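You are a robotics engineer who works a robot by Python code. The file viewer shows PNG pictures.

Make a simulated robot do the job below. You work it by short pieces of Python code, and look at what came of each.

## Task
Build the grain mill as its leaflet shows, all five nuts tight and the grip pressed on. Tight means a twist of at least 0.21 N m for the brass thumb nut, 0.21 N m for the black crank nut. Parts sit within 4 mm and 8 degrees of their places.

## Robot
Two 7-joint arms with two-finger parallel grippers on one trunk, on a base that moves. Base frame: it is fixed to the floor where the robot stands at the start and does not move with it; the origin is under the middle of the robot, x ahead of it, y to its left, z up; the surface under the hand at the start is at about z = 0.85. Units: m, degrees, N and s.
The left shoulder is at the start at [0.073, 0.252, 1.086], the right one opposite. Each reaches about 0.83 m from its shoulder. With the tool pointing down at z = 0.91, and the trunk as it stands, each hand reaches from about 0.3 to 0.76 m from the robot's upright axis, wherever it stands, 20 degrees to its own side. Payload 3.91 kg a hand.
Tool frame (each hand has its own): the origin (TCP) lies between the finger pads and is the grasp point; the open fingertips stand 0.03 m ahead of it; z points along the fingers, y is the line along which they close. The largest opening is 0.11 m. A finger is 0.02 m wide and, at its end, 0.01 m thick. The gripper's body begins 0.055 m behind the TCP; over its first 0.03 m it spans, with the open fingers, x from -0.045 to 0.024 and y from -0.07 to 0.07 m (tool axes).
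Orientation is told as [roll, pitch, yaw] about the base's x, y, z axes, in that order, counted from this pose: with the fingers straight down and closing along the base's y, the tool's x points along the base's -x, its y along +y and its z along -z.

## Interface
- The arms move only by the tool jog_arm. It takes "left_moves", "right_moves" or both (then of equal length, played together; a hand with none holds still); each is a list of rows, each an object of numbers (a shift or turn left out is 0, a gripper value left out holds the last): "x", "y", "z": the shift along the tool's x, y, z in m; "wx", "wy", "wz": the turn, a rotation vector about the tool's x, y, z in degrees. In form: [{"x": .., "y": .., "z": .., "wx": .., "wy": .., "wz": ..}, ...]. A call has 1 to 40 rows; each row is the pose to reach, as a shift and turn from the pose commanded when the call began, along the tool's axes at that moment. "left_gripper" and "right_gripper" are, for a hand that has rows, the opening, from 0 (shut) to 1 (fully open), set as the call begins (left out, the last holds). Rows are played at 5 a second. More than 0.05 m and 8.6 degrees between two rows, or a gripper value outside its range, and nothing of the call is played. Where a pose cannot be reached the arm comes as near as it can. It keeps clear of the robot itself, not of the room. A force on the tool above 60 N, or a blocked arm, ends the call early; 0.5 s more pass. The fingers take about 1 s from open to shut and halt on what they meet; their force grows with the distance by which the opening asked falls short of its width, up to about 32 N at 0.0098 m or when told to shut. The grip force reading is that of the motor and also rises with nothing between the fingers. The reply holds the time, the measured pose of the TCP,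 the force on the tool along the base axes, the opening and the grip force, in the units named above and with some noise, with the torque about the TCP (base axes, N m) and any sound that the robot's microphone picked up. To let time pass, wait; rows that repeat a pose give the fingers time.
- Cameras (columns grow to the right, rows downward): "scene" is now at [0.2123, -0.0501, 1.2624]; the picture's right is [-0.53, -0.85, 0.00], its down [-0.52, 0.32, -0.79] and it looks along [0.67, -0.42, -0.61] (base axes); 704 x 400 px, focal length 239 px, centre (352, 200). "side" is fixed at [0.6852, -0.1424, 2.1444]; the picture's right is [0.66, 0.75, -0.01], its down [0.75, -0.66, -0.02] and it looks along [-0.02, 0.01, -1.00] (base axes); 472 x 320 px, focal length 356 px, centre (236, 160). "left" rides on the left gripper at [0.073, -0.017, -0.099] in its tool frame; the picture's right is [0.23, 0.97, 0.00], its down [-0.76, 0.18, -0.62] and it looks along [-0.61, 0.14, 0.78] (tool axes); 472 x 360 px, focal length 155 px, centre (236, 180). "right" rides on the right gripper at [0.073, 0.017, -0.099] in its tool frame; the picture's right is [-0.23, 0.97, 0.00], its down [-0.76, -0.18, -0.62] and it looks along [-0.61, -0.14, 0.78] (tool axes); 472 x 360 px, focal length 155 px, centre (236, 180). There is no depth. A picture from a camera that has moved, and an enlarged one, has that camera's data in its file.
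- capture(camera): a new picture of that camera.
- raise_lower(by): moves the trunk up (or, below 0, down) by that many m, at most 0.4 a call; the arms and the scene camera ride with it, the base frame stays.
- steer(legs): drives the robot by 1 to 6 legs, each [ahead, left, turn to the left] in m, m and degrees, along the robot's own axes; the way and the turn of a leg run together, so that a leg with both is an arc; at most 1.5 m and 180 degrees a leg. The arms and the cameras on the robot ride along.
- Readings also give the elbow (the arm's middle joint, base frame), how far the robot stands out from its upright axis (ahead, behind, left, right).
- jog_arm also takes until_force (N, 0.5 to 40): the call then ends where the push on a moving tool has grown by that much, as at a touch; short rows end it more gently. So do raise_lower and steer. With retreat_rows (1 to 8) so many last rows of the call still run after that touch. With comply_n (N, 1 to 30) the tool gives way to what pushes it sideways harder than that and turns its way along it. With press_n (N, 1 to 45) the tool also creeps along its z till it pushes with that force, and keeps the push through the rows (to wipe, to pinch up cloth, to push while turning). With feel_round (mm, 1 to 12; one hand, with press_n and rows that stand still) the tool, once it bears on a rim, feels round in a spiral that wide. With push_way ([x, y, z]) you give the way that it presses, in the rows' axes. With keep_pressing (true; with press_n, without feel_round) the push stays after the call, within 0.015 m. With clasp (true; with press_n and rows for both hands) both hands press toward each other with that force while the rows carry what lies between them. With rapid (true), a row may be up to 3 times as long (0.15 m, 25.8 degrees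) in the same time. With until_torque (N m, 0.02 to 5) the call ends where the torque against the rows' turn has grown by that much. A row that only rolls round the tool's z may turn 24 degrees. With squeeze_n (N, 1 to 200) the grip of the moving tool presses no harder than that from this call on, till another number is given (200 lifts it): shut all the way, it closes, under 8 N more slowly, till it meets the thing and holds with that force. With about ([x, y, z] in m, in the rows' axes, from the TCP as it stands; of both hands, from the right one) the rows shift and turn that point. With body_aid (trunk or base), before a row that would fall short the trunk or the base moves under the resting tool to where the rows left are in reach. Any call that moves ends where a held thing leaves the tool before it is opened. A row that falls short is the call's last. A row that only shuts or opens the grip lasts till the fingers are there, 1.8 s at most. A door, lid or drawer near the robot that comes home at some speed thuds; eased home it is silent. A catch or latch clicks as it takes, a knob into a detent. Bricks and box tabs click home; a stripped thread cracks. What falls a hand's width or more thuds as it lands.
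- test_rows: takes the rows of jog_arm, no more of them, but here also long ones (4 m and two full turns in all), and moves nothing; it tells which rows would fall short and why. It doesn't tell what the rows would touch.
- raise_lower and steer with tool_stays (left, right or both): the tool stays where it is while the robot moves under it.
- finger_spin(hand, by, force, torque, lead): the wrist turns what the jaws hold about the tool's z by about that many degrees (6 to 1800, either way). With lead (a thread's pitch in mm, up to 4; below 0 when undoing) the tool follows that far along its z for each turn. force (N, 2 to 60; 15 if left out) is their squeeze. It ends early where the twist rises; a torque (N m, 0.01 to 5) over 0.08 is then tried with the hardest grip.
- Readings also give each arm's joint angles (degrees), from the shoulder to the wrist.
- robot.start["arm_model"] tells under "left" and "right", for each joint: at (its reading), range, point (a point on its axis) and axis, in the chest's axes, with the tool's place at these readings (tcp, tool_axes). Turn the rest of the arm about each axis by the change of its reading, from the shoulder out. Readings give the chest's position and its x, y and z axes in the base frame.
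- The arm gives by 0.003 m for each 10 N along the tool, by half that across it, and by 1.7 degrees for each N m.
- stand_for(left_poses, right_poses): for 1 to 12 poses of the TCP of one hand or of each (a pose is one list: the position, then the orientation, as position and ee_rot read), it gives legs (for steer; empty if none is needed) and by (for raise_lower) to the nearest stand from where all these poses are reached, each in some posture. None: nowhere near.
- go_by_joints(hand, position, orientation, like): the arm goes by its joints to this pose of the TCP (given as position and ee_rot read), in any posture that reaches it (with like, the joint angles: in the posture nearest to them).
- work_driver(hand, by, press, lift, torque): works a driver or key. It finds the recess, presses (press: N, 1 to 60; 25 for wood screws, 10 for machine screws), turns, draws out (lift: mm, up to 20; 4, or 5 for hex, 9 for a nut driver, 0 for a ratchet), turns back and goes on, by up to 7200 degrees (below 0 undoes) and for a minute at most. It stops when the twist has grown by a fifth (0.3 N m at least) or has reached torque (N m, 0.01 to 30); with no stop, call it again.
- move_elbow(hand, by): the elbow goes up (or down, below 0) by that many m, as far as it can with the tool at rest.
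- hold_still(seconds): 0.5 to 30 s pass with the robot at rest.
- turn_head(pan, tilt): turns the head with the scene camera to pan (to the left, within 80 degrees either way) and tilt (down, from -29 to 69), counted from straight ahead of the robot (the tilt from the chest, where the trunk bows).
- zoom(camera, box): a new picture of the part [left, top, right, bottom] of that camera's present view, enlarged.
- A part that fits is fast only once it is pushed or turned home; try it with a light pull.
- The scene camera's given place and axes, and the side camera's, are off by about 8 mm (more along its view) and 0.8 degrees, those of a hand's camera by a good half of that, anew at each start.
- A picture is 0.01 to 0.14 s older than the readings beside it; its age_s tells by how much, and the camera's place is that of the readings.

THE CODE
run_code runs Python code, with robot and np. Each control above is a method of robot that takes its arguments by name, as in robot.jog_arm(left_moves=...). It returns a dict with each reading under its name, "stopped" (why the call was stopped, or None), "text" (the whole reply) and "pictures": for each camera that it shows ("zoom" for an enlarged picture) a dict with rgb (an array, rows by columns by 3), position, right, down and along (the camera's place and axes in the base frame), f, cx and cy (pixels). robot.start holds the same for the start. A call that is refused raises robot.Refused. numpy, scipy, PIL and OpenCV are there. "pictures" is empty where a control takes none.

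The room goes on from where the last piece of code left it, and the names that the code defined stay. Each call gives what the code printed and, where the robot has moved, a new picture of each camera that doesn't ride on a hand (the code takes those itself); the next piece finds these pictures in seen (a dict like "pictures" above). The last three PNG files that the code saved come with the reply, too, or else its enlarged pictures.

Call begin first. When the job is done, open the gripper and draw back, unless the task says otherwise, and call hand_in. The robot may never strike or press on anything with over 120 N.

Request:
begin()

```text
The code runs in /workdir/runs/start0.
t: 0.0
left_position: [0.388, 0.1899, 1.1199]
left_ee_rot: [-0.2, 0.1, 0.0]
left_contact_force: [-0.2, 0.5, -0.2]
left_moment: [-0.08, 0.0, 0.02]
left_gripper_width: 0.11
left_gripper_force: 0.1
left_joint angles: [135.5, 42.3, -65.0, 115.9, 117.5, -115.2, 82.4]
left_elbow: [0.328, 0.4543, 1.1644]
right_position: [0.4406, -0.2328, 1.1523]
right_ee_rot: [0.1, 0.0, 0.0]
right_contact_force: [-0.1, 0.4, 0.7]
right_moment: [-0.01, 0.01, -0.04]
right_gripper_width: 0.1102
right_gripper_force: 0.0
right_joint angles: [146.0, 45.3, -76.9, 102.2, -63.9, 115.2, -115.1]
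right_elbow: [0.3009, -0.4658, 1.2017]
trunk travel left (down, up): [-0.35, 0.164]
robot x, y, heading: [0.0022, 0.0017, -0.1]
stands out: [0.49, 0.306, 0.53, 0.541]
chest position: [0.0564, -0.0002, 1.0962]
chest axes: [[0.8595, 0.0, -0.5112], [0.0, 1.0, 0.0], [0.5112, 0.0, 0.8595]]
head pan, tilt: [-31.9, 37.7]
at 0 s; pictures: scene, side
```

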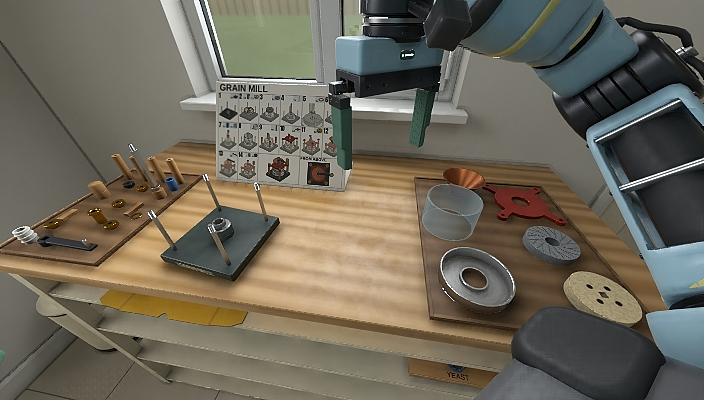

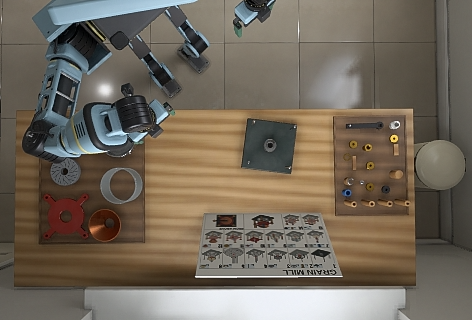

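```python
from PIL import Image
import json
def save(p,name,scale=1):
    im=Image.fromarray(p['rgb'])
    if scale!=1: im=im.resize((int(im.width*scale),int(im.height*scale)),Image.LANCZOS)
    im.save(name)
r=robot.zoom(camera='scene',box=[205,70,365,200]); print(r['text']); p=r['pictures']['zoom']; print(p['rgb'].shape); save(p,'a.png')
r=robot.zoom(camera='side',box=[185,205,350,285]); save(r['pictures']['zoom'],'b.png')
r=robot.zoom(camera='side',box=[325,100,425,225]); save(r['pictures']['zoom'],'c.png')
print({k:v for k,v in robot.start.items() if k not in('pictures','text')})
```

```text
3.08 times; it has an f, cx and cy of its own
(400, 704, 3)
{'stopped': None, 't': 0.0, 'left_position': [0.388, 0.1899, 1.1199], 'left_ee_rot': [-0.2, 0.1, 0.0], 'left_contact_force': [-0.2, 0.5, -0.2], 'left_moment': [-0.08, 0.0, 0.02], 'left_gripper_width': 0.11, 'left_gripper_force': 0.1, 'left_joint angles': [135.5, 42.3, -65.0, 115.9, 117.5, -115.2, 82.4], 'left_elbow': [0.328, 0.4543, 1.1644], 'right_position': [0.4406, -0.2328, 1.1523], 'right_ee_rot': [0.1, 0.0, 0.0], 'right_contact_force': [-0.1, 0.4, 0.7], 'right_moment': [-0.01, 0.01, -0.04], 'right_gripper_width': 0.1102, 'right_gripper_force': 0.0, 'right_joint angles': [146.0, 45.3, -76.9, 102.2, -63.9, 115.2, -115.1], 'right_elbow': [0.3009, -0.4658, 1.2017], 'trunk travel left (down, up)': [-0.35, 0.164], 'robot x, y, heading': [0.0022, 0.0017, -0.1], 'stands out': [0.49, 0.306, 0.53, 0.541], 'chest position': [0.0564, -0.0002, 1.0962], 'chest axes': [[0.8595, 0.0, -0.5112], [0.0, 1.0, 0.0], [0.5112, 0.0, 0.8595]], 'head pan, tilt': [-31.9, 37.7], 'arm_model': {'left': {'at': [135.51, 42.27, -64.95, 115.85, 117.5, -115.17, 82.35], 'range': [[-66.0, 170.0], [-23.0, 147.0], [-147.0, 147.0], [2.0, 144.0], [-164.0,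 164.0], [-115.0, 115.0], [-172.0, 172.0]], 'point': [[0.02, 0.182, 0.0], [0.02, 0.252, 0.0], [0.0718, 0.3192, 0.0527], [0.1963, 0.4558, 0.1976], [0.2008, 0.377, 0.2635], [0.1771, 0.1897, 0.3529], [0.2051, 0.1897, 0.3056]], 'axis': [[0.0, -1.0, 0.0], [-0.7133, 0.0, 0.7008], [-0.5186, -0.6727, -0.5278], [0.8458, -0.3133, -0.4317], [0.1136, 0.8966, -0.4281], [-0.8528, -0.133, -0.5049], [-0.5096, 0.0011, 0.8604]], 'slides': [False, False, False, False, False, False, False], 'tcp': [0.2739, 0.1895, 0.1894], 'tool_axes': [[-0.8604, 0.0001, -0.5096], [0.0006, 1.0, -0.0009], [0.5096, -0.0011, -0.8604]]}, 'right': {'at': [145.99, 45.34, -76.92, 102.22, -63.88, 115.16, -115.08], 'range': [[-66.0, 170.0], [-23.0, 147.0], [-147.0, 147.0], [2.0, 144.0], [-164.0, 164.0], [-115.0, 115.0], [-172.0, 172.0]], 'point': [[0.02, -0.182, 0.0], [0.02, -0.252, 0.0], [0.0593, -0.323, 0.0582], [0.1568, -0.4682, 0.2149], [0.1807, -0.4041, 0.2917], [0.2041, -0.2329, 0.409], [0.2323, -0.2329, 0.3618]], 'axis': [[0.0, -1.0, 0.0], [0.8289, 0.0, -0.5593], [0.3932, -0.7113, 0.5827], [-0.8975, -0.1591, 0.4114], [0.1122, 0.8197, 0.5617], [-0.7781, 0.4241, -0.4634], [0.5117, 0.0, -0.8592]], 'slides': [False, False, False, False, False, False, False], 'tcp': [0.3013, -0.2329, 0.2458], 'tool_axes': [[-0.8592, 0.0002, -0.5117], [0.0002, 1.0, 0.0002], [0.5117, 0.0, -0.8592]]}}}
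at 0 s; pictures: a.png, b.png, c.png
```

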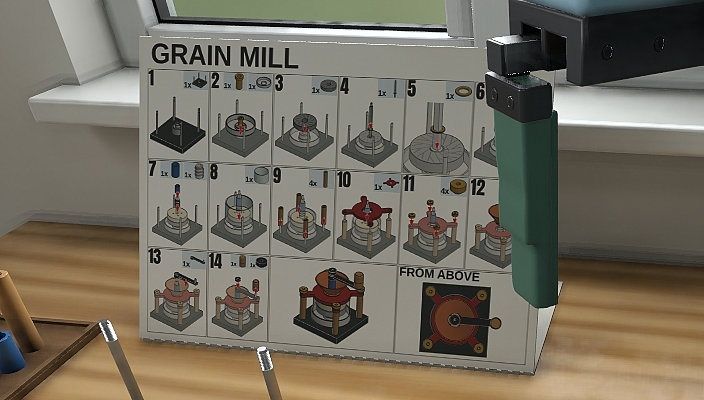

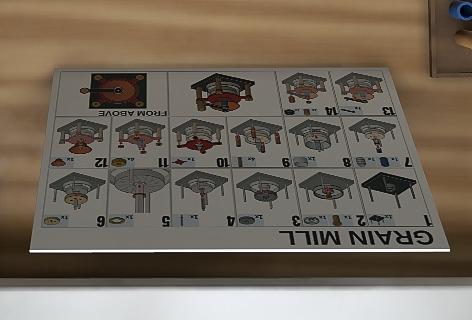

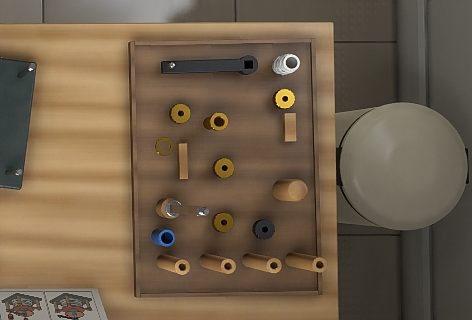

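```python
def Z(cam,box,name,scale=1):
    r=robot.zoom(camera=cam,box=box); p=r['pictures']['zoom']; save(p,name,scale); return p
Z('scene',[215,88,290,130],'a.png',2)
Z('scene',[270,88,345,130],'b.png',2)
Z('scene',[215,118,290,160],'c.png',2)
```

```text
at 0 s; pictures: a.png, b.png, c.png
```

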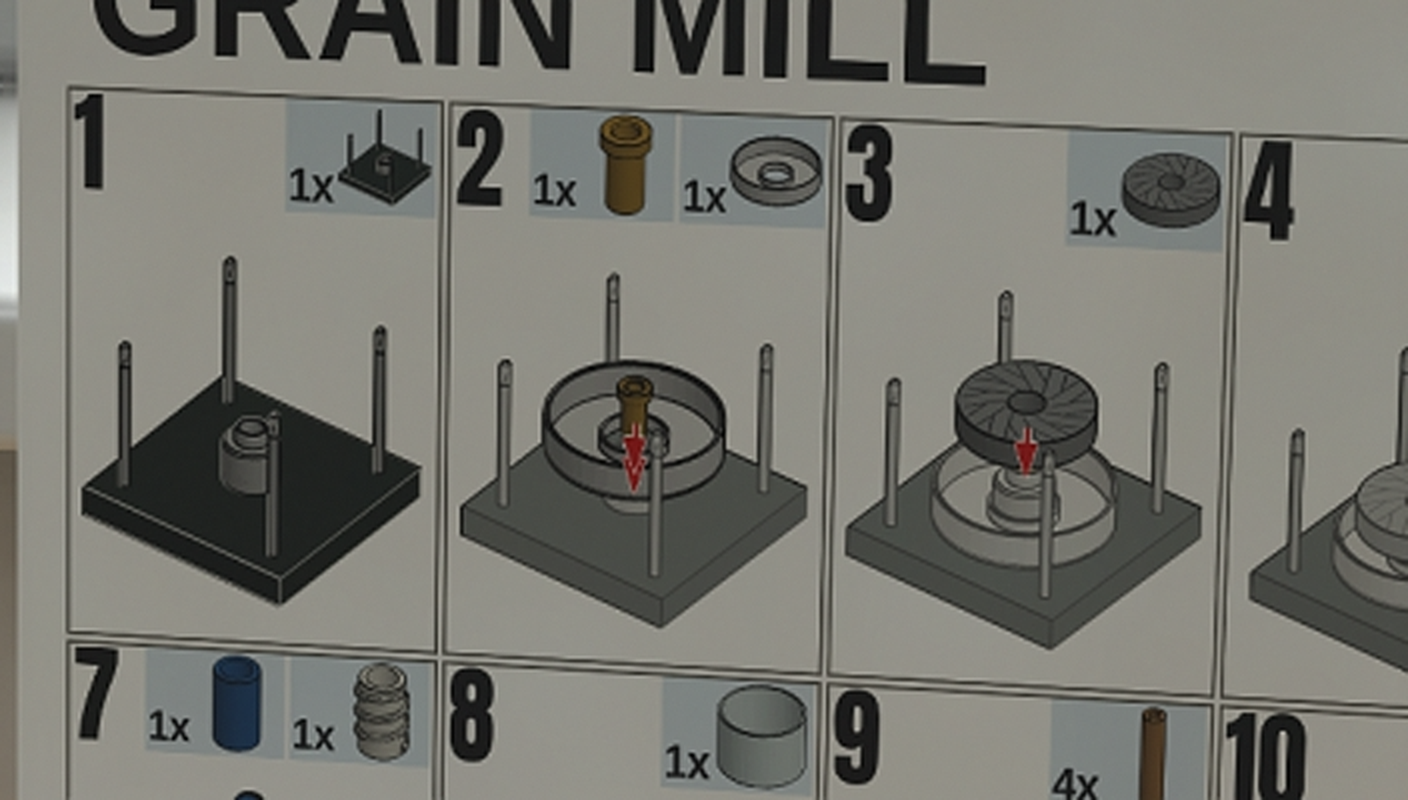

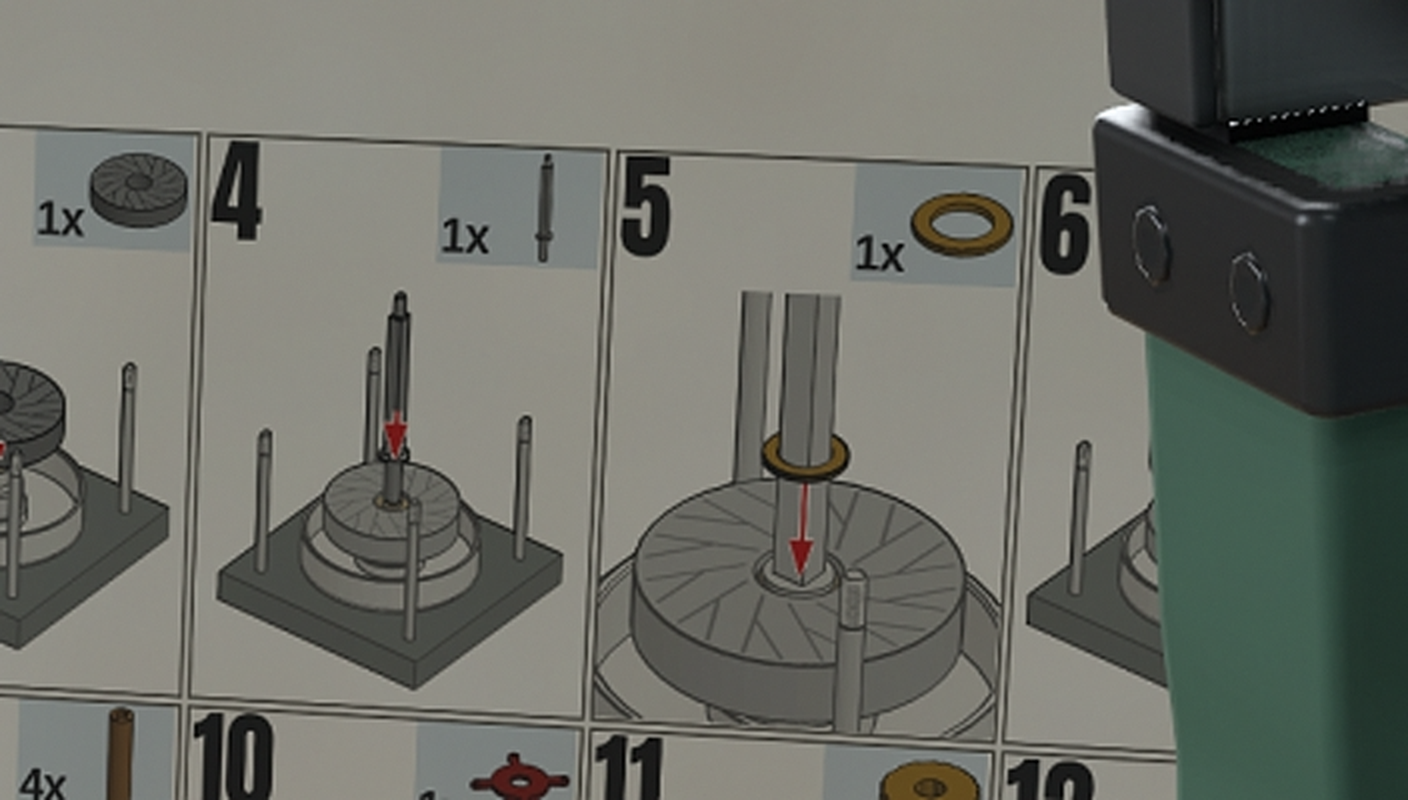

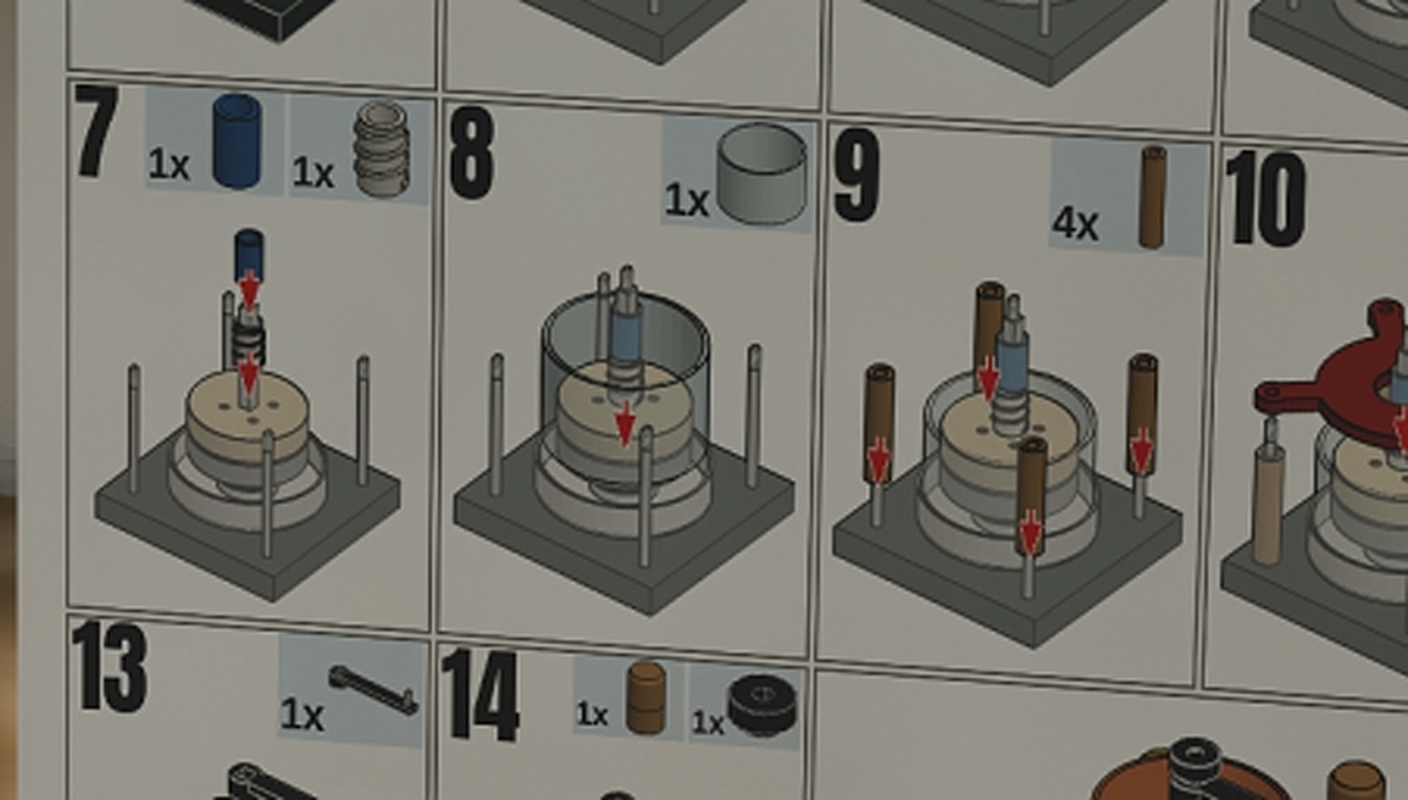

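```python
Z('scene',[270,118,345,160],'a.png',2)
Z('scene',[215,146,290,188],'b.png',2)
Z('scene',[270,150,345,192],'c.png',2)
```

```text
at 0 s; pictures: a.png, b.png, c.png
```

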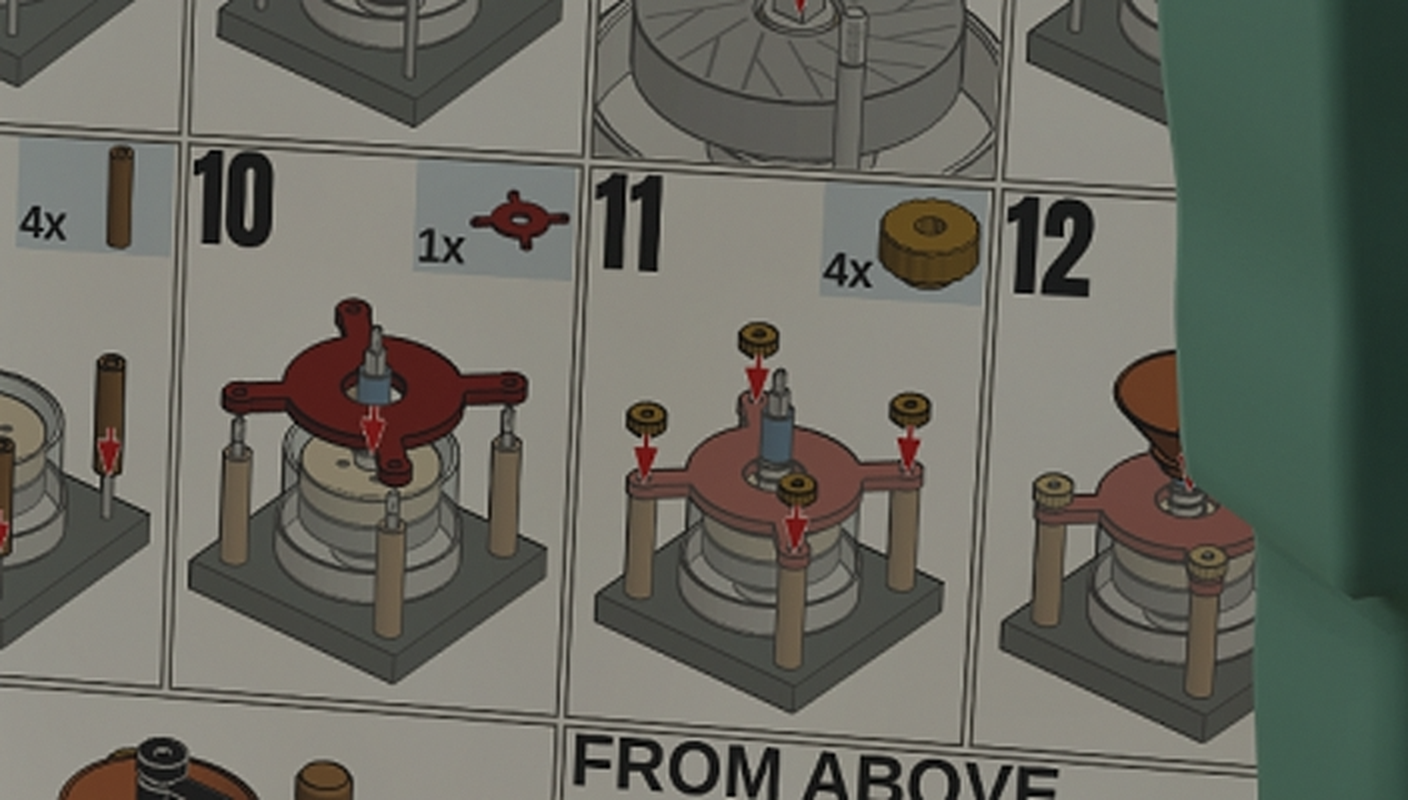

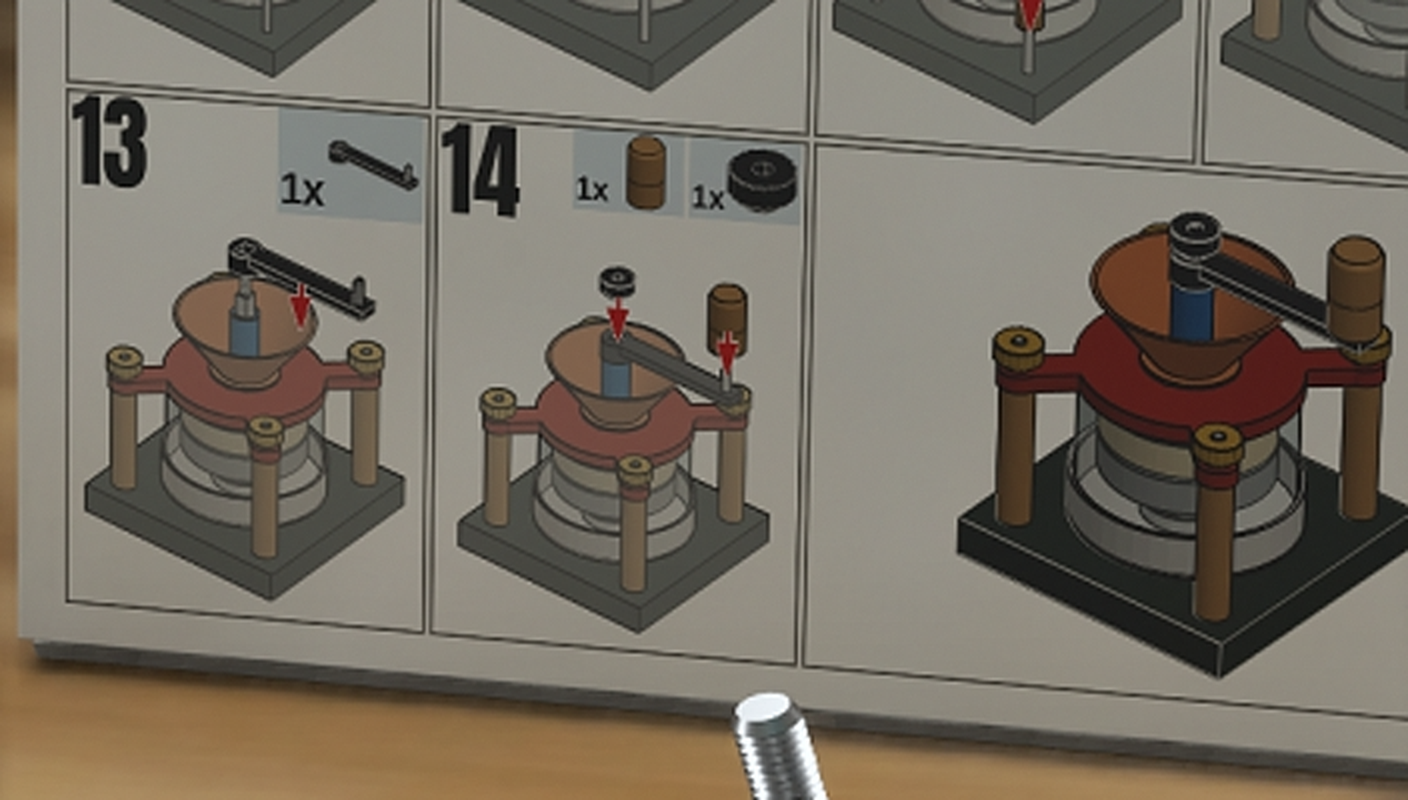

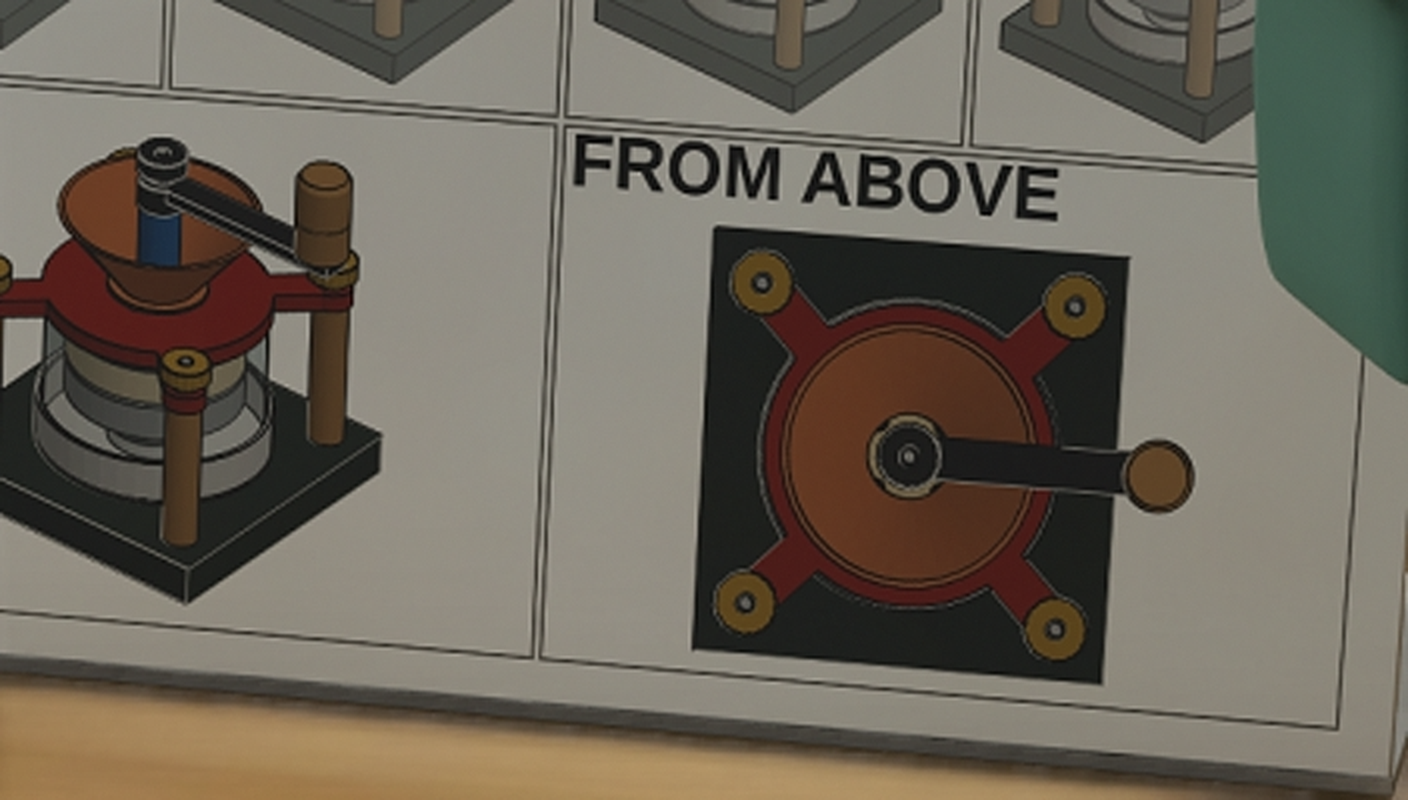

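```python
p=robot.zoom(camera='side',box=[192,222,262,272])['pictures']['zoom']
Image.fromarray(p['rgb']).rotate(180).resize((1416,960),Image.LANCZOS).save('a.png')
Z('scene',[0,130,200,270],'b.png',2)
Z('scene',[410,160,660,330],'c.png',2)
```

```text
at 0 s; pictures: a.png, b.png, c.png
```

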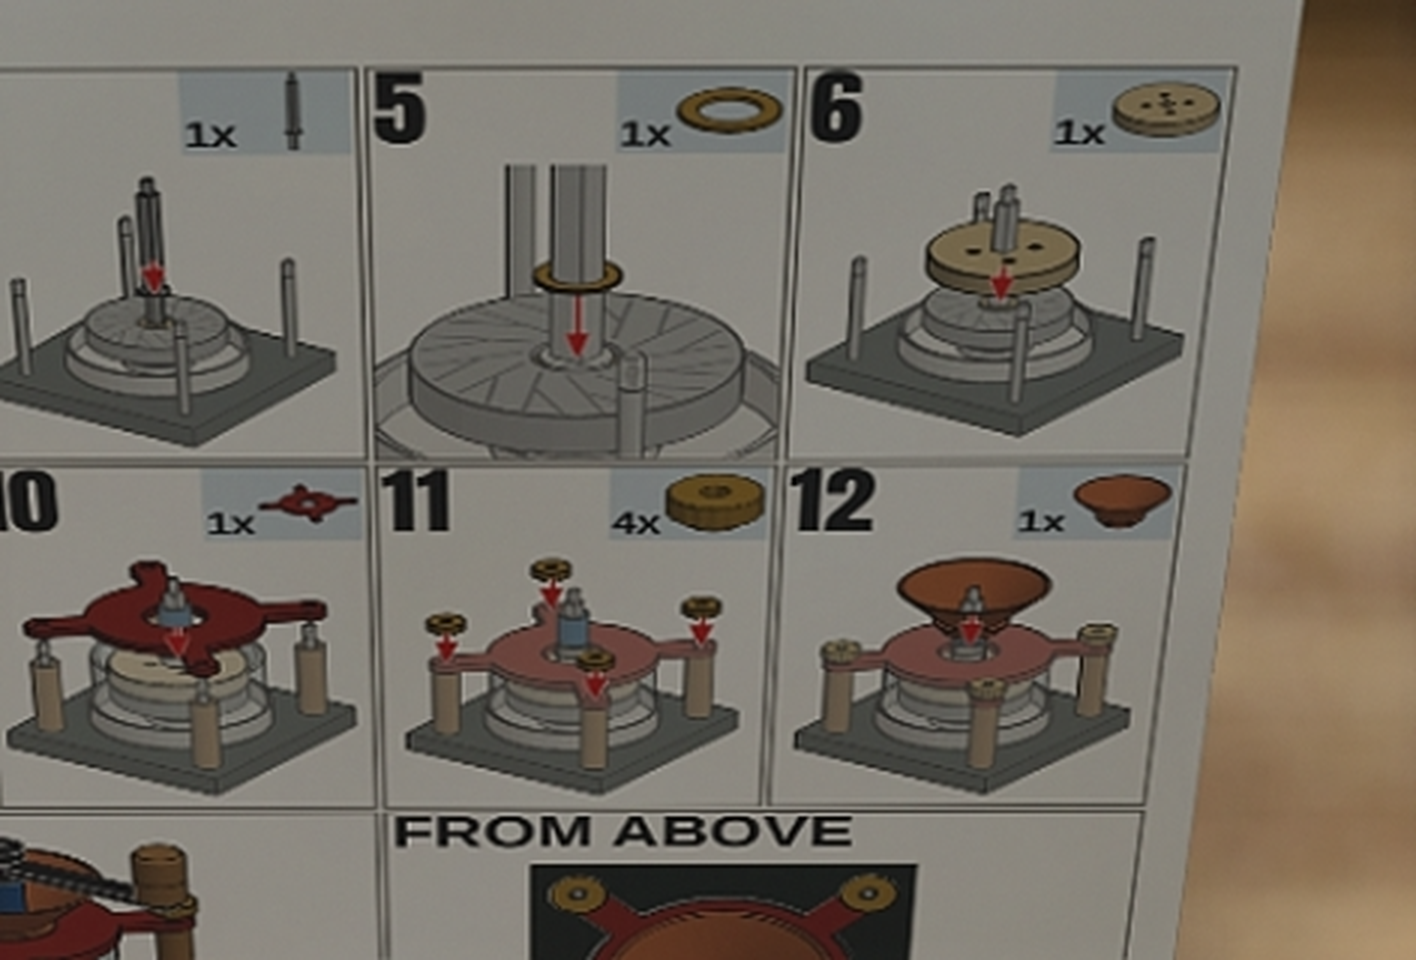

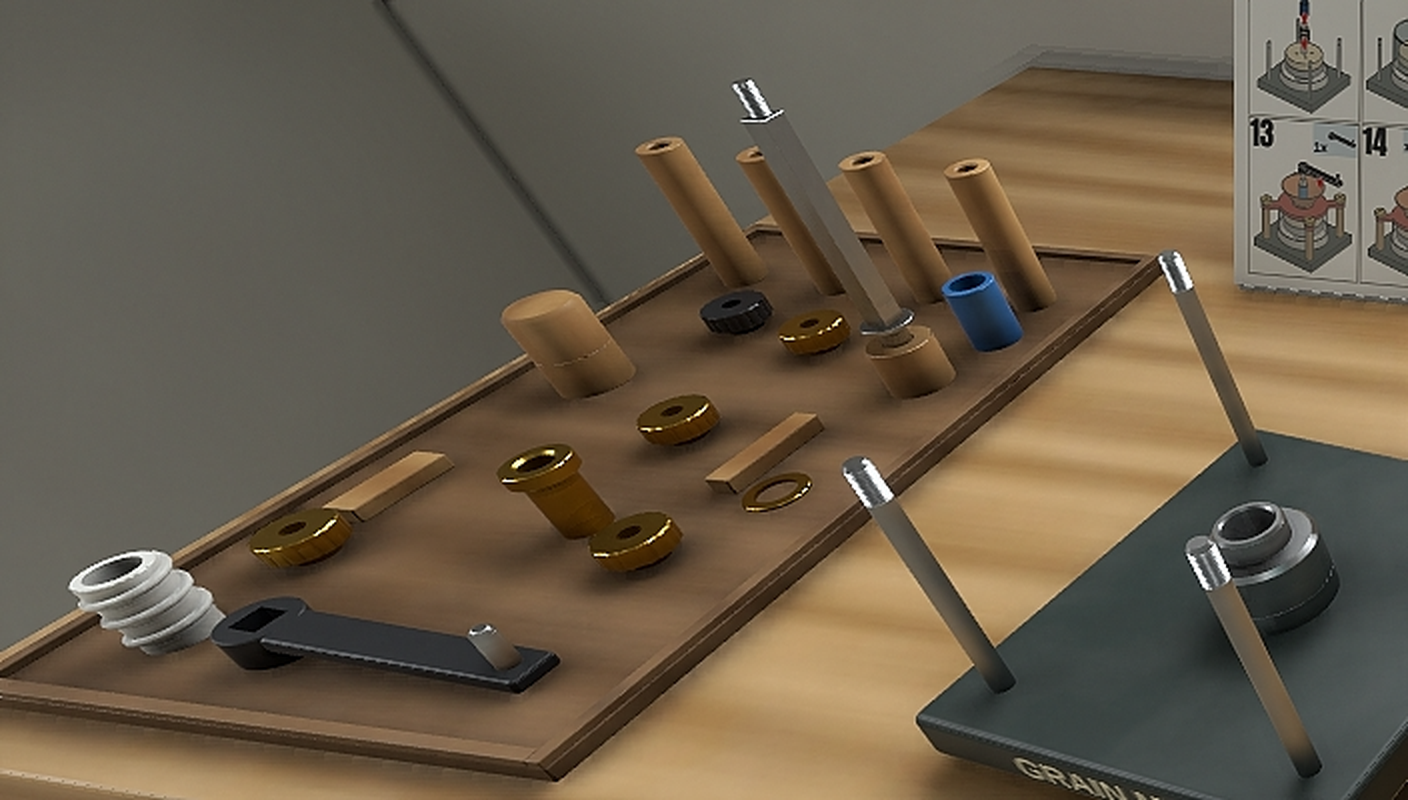

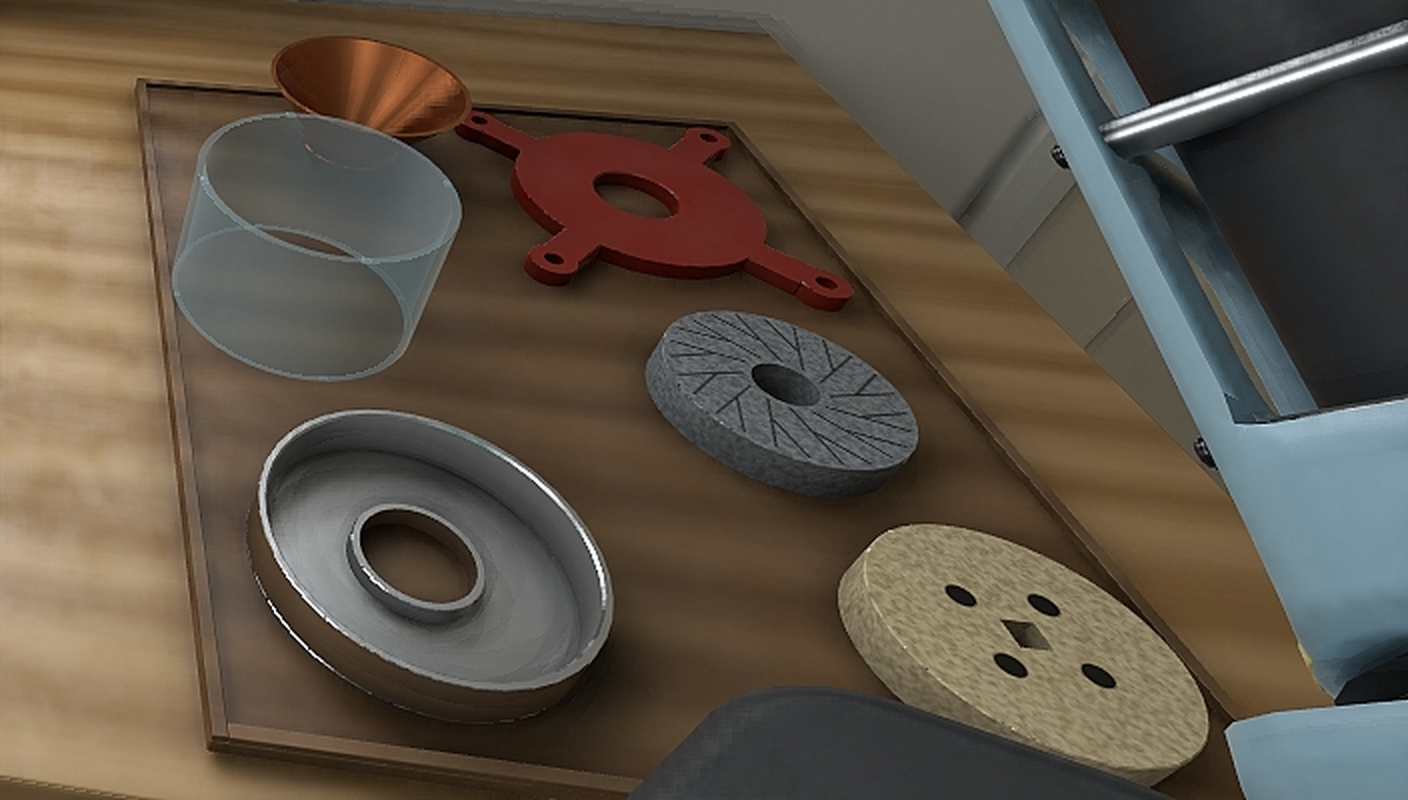

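```python
import cv2
from scipy.spatial.transform import Rotation as Rot
from scipy.optimize import least_squares
np.set_printoptions(precision=4,suppress=True,linewidth=150)
R0=np.diag([-1.,1,-1])
def Rof(e): return Rot.from_euler('xyz',e,degrees=True).as_matrix()@R0
def eeof(R): return Rot.from_matrix(R@R0).as_euler('xyz',degrees=True)
S=dict(robot.start)
def upd(r):
    for k,v in r.items():
        if k not in('pictures',): S[k]=v
    return r
def pose(h): return np.array(S[h+'_position'],float),Rof(S[h+'_ee_rot'])
def camR(p): return np.array([p['right'],p['down'],p['along']],float).T
def ray(p,u,v):
    d=camR(p)@np.array([(u-p['cx'])/p['f'],(v-p['cy'])/p['f'],1.]); return np.array(p['position'],float),d/np.linalg.norm(d)
def onz(p,u,v,z):
    o,d=ray(p,u,v); return o+d*(z-o[2])/d[2]
def proj(p,X):
    X=np.asarray(X,float); c=(X-np.array(p['position']))@camR(p)
    return np.stack([p['cx']+p['f']*c[...,0]/c[...,2],p['cy']+p['f']*c[...,1]/c[...,2]],-1)
def tri(rays):
    A=np.zeros((3,3));b=np.zeros(3)
    for o,d in rays:
        M=np.eye(3)-np.outer(d,d);A+=M;b+=M@o
    X=np.linalg.solve(A,b)
    return X,[float(np.linalg.norm(np.cross(X-o,d))) for o,d in rays]
sp=robot.start['pictures']['side']; sc=robot.start['pictures']['scene']
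print({k:v for k,v in sp.items() if k!='rgb'})
for n,(u,v) in dict(fl=(414,109),fr=(15,111),bl=(415,286),base=(270,146),lt1=(333,116),lt2=(413,215),rt1=(40,243),rt2=(145,243),leafl=(322,213),leafr=(203,213)).items():
    print(n,onz(sp,u,v,0.85))
r=robot.capture(camera='left'); print(r.keys()); print(r['text']); save(r['pictures']['left'],'a.png',2);print({k:v for k,v in r['pictures']['left'].items() if k!='rgb'})
r=robot.capture(camera='right'); save(r['pictures']['right'],'b.png',2)
```

```text
{'position': array([ 0.6852, -0.1424,  2.1444]), 'right': array([ 0.6599,  0.7513, -0.0089]), 'down': array([ 0.751 , -0.6599, -0.0233]), 'along': array([-0.0234,  0.0087, -0.9997]), 'f': 356.3, 'cx': 236.0, 'cy': 160.0, 'age_s': 0.038}
fl [0.9423 0.4765 0.85  ]
fr [-0.0149 -0.6212  0.85  ]
bl [1.4187 0.0529 0.85  ]
base [ 0.6982 -0.0047  0.85  ]
lt1 [0.7675 0.2394 0.85  ]
lt2 [1.2251 0.2173 0.85  ]
rt1 [ 0.4115 -0.8649  0.85  ]
rt2 [ 0.6633 -0.5773  0.85  ]
leafl [ 1.004  -0.0241  0.85  ]
leafr [ 0.7203 -0.3478  0.85  ]
dict_keys(['stopped', 'text', 'taken', 'pictures'])
taken
{'position': array([0.3163, 0.1733, 1.2182]), 'right': array([-0.2268,  0.974 , -0.0013]), 'down': array([0.7626, 0.1785, 0.6218]), 'along': array([ 0.6058,  0.14  , -0.7832]), 'f': 155.4, 'cx': 236.0, 'cy': 180.0, 'age_s': 0.045}
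at 0 s; pictures: a.png, b.png
```

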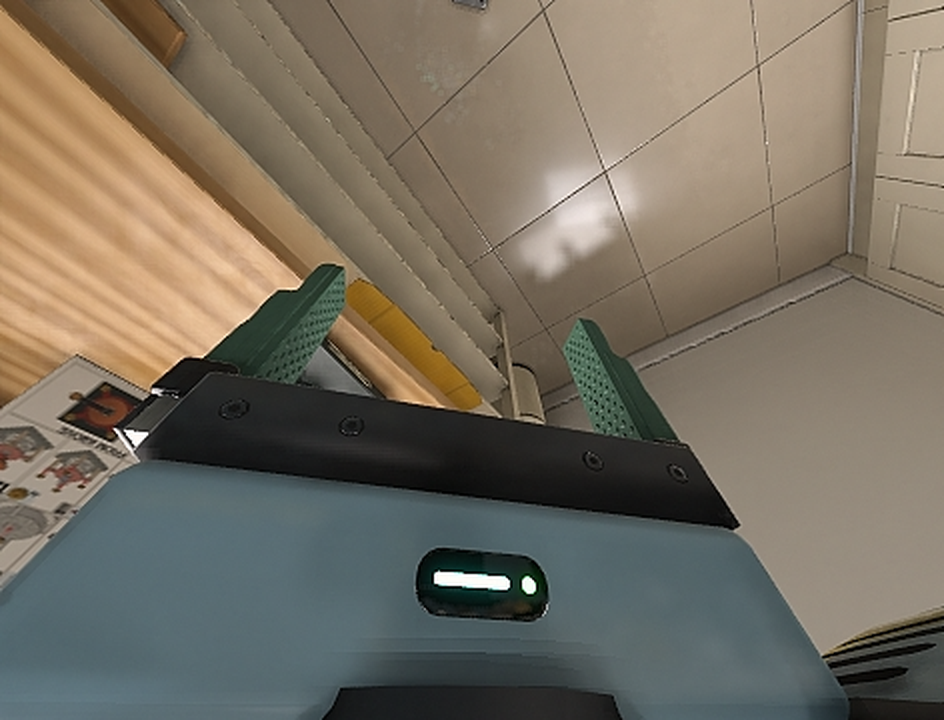

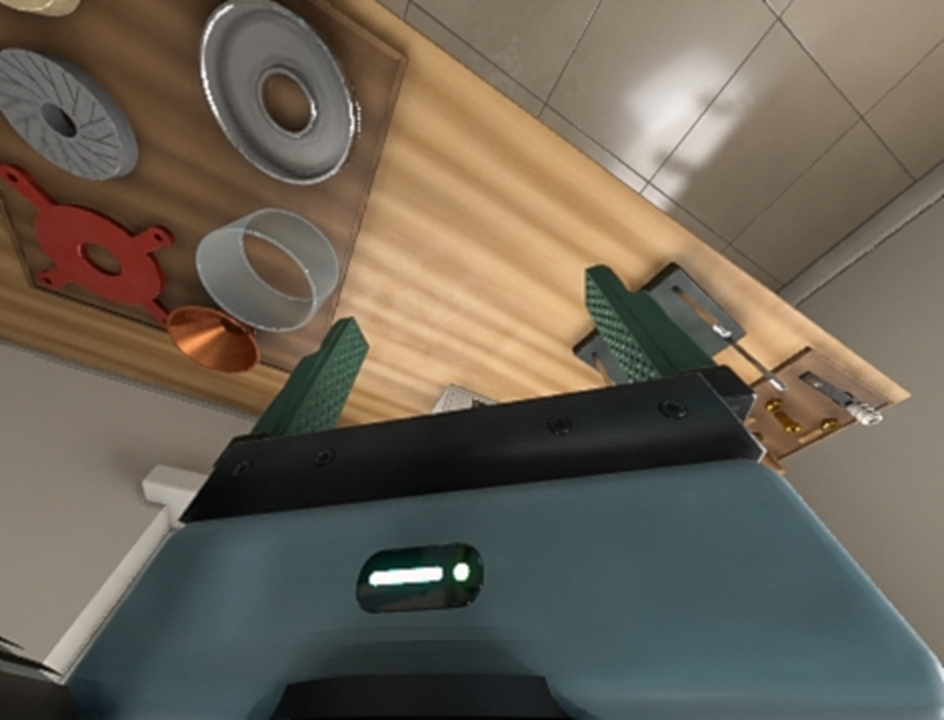

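```python
HD=-41.1
WB=Rot.from_euler('z',-HD,degrees=True).as_matrix()   # base -> W
def pose(h): return WB@np.array(S[h+'_position'],float),WB@Rof(S[h+'_ee_rot'])
def force(h): return WB@np.array(S[h+'_contact_force'],float)
def moment(h): return WB@np.array(S[h+'_moment'],float)
def toW(p):
    q=dict(p)
    for k in('position','right','down','along'): q[k]=WB@np.array(p[k],float)
    return q
def Rw(yaw=0,pitch=0,roll=0): return Rof([roll,pitch,yaw])
def bpose(p,R): return [float(x) for x in list(WB.T@np.array(p,float))+list(eeof(WB.T@R))]
def rob():
    x,y,h=S['robot x, y, heading']; p=WB@np.array([x,y,0]); return np.array([p[0],p[1],h-HD])
def drive(a,l,hd=0,**kw):
    c=rob(); d=Rot.from_euler('z',-c[2],degrees=True).as_matrix()@np.array([a-c[0],l-c[1],0])
    r=upd(robot.steer(legs=[[float(d[0]),float(d[1]),float(hd-c[2])]],**kw)); print('drive',r['stopped'],rob()); return r
def st(h):
    p,R=pose(h); print(h,'p',p,'rpy',eeof(R).round(1),'F',force(h).round(1),'M',moment(h).round(2),'w',S[h+'_gripper_width'],'gf',S[h+'_gripper_force'],'j',S[h+'_joint angles'])
r=upd(robot.steer(legs=[[0,0,HD]])); print(r['text'])
r=drive(0.08,0.52); print(r['text'])
r=upd(robot.turn_head(pan=15,tilt=45))
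st('left');st('right')
```

```text
t: 2.2
left_position: [0.4161, -0.1171, 1.1183]
left_ee_rot: [0.1, 0.1, -41.8]
left_contact_force: [0.4, -0.6, 0.8]
left_moment: [-0.01, 0.02, 0.02]
left_gripper_width: 0.11
left_gripper_force: 0.0
left_joint angles: [135.5, 42.2, -65.0, 115.8, 117.5, -115.2, 82.4]
left_elbow: [0.5466, 0.1218, 1.1664]
right_position: [0.1738, -0.4681, 1.1529]
right_ee_rot: [0.0, -0.2, -41.8]
right_contact_force: [0.6, 0.0, 0.2]
right_moment: [0.0, 0.03, -0.01]
right_gripper_width: 0.1102
right_gripper_force: 0.1
right_joint angles: [146.0, 45.4, -76.9, 102.3, -63.9, 115.1, -115.1]
right_elbow: [-0.0881, -0.5505, 1.2006]
trunk travel left (down, up): [-0.35, 0.164]
robot x, y, heading: [0.0002, -0.0022, -41.9]
stands out: [0.49, 0.306, 0.529, 0.542]
chest position: [0.0416, -0.0375, 1.0967]
chest axes: [[0.641, -0.5726, -0.5111], [0.6663, 0.7457, 0.0003], [0.381, -0.3408, 0.8595]]
head pan, tilt: [-31.9, 37.7]
drive None [0.0732 0.5227 0.3   ]
t: 7.5
left_position: [0.8166, 0.2347, 1.1204]
left_ee_rot: [-0.1, 0.2, -40.8]
left_contact_force: [1.2, -0.3, 0.6]
left_moment: [0.02, -0.01, 0.0]
left_gripper_width: 0.11
left_gripper_force: 0.0
left_joint angles: [135.5, 42.3, -65.0, 115.9, 117.5, -115.2, 82.4]
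left_elbow: [0.9452, 0.4793, 1.164]
right_position: [0.5801, -0.1185, 1.1536]
right_ee_rot: [0.0, 0.0, -40.8]
right_contact_force: [1.1, 0.0, 0.0]
right_moment: [-0.01, 0.02, 0.0]
right_gripper_width: 0.1102
right_gripper_force: 0.0
right_joint angles: [146.0, 45.3, -76.9, 102.2, -63.9, 115.2, -115.1]
right_elbow: [0.3175, -0.2047, 1.2032]
trunk travel left (down, up): [-0.35, 0.164]
robot x, y, heading: [0.3988, 0.3458, -40.8]
stands out: [0.49, 0.306, 0.53, 0.541]
chest position: [0.4396, 0.3089, 1.0949]
chest axes: [[0.6502, -0.5621, -0.5112], [0.6539, 0.7566, -0.0002], [0.3869, -0.3342, 0.8595]]
head pan, tilt: [-31.9, 37.7]
left p [0.461  0.7136 1.1204] rpy [-0.1  0.2  0.3] F [ 0.2 -0.1 -0.7] M [ 0.02 -0.01  0.01] w 0.11 gf 0.0 j [135.5, 42.3, -64.9, 115.9, 117.5, -115.2, 82.3]
right p [0.515  0.292  1.1536] rpy [0.1 0.  0.3] F [0.9 0.2 0.4] M [-0.01  0.02  0.02] w 0.1102 gf 0.0 j [146.0, 45.3, -76.9, 102.2, -63.9, 115.2, -115.1]
at 9 s; pictures: scene, side
```

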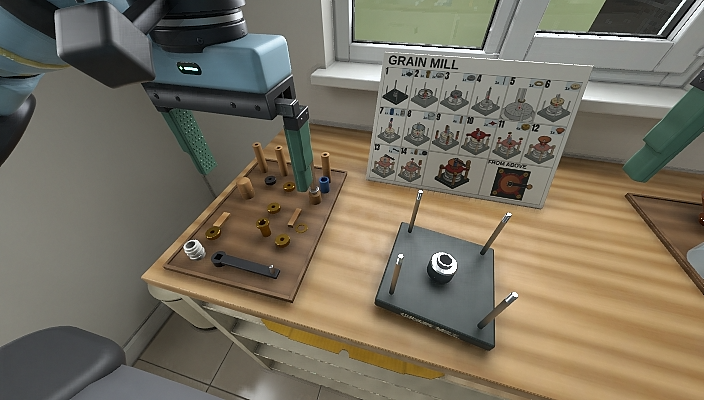

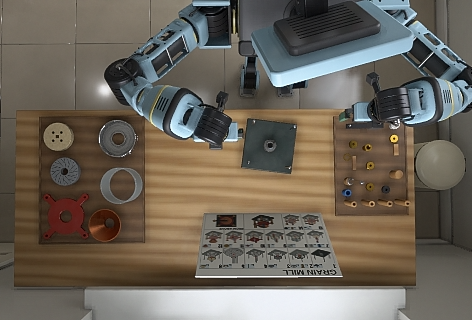

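```python
def Z(cam,box,name=None,scale=1):
    r=robot.zoom(camera=cam,box=[float(b) for b in box]); p=toW(r['pictures']['zoom'])
    if name: save(p,name,scale)
    return p
P={}
P['s_r']=Z('side',[20,110,200,245],'a.png',2.5)
P['c_l']=Z('scene',[165,130,365,300],'b.png',2)
P['c_m']=Z('scene',[360,180,540,355],'c.png',2)
P['s_m']=Z('side',[230,115,310,175]);P['s_l1']=Z('side',[333,115,413,170]);P['s_l2']=Z('side',[333,160,413,215])
L=[]
for i in range(8):
    upd(robot.hold_still(seconds=0.5)); p,R=pose('left'); L.append(list(p)+list(eeof(R))+list(force('left'))+list(moment('left'))+list(rob()))
L=np.array(L);print(L.mean(0));print(L.std(0)); print(S['text'])
```

```text
[ 0.461   0.7136  1.1204 -0.1     0.2     0.3     0.2064 -0.3507  0.1625  0.0048 -0.0074 -0.0013  0.0732  0.5229  0.3   ]
[0.     0.     0.     0.     0.     0.     0.498  0.4836 0.3773 0.0125 0.0146 0.0136 0.     0.     0.    ]
t: 13.2
left_position: [0.8165, 0.2347, 1.1204]
left_ee_rot: [-0.1, 0.2, -40.8]
left_contact_force: [-0.3, -0.7, 0.0]
left_mean force: [-0.09, 0.03, -0.31]
left_moment: [-0.03, -0.02, -0.01]
left_gripper_width: 0.11
left_gripper_force: 0.0
left_joint angles: [135.5, 42.3, -64.9, 115.9, 117.5, -115.2, 82.3]
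left_elbow: [0.9452, 0.4793, 1.164]
right_position: [0.5801, -0.1185, 1.1536]
right_ee_rot: [0.0, 0.0, -40.9]
right_contact_force: [1.5, -0.8, 0.6]
right_mean force: [0.15, -0.06, -0.16]
right_moment: [0.0, -0.03, 0.02]
right_gripper_width: 0.1102
right_gripper_force: 0.1
right_joint angles: [146.0, 45.3, -76.9, 102.2, -63.9, 115.2, -115.1]
right_elbow: [0.3175, -0.2047, 1.2032]
trunk travel left (down, up): [-0.35, 0.164]
robot x, y, heading: [0.3989, 0.3459, -40.8]
stands out: [0.49, 0.306, 0.53, 0.541]
chest position: [0.4395, 0.3089, 1.0949]
chest axes: [[0.6503, -0.562, -0.5112], [0.6539, 0.7566, 0.0], [0.3867, -0.3343, 0.8595]]
head pan, tilt: [14.9, 45.0]
at 13 s; pictures: scene, side, a.png, b.png, c.png
```

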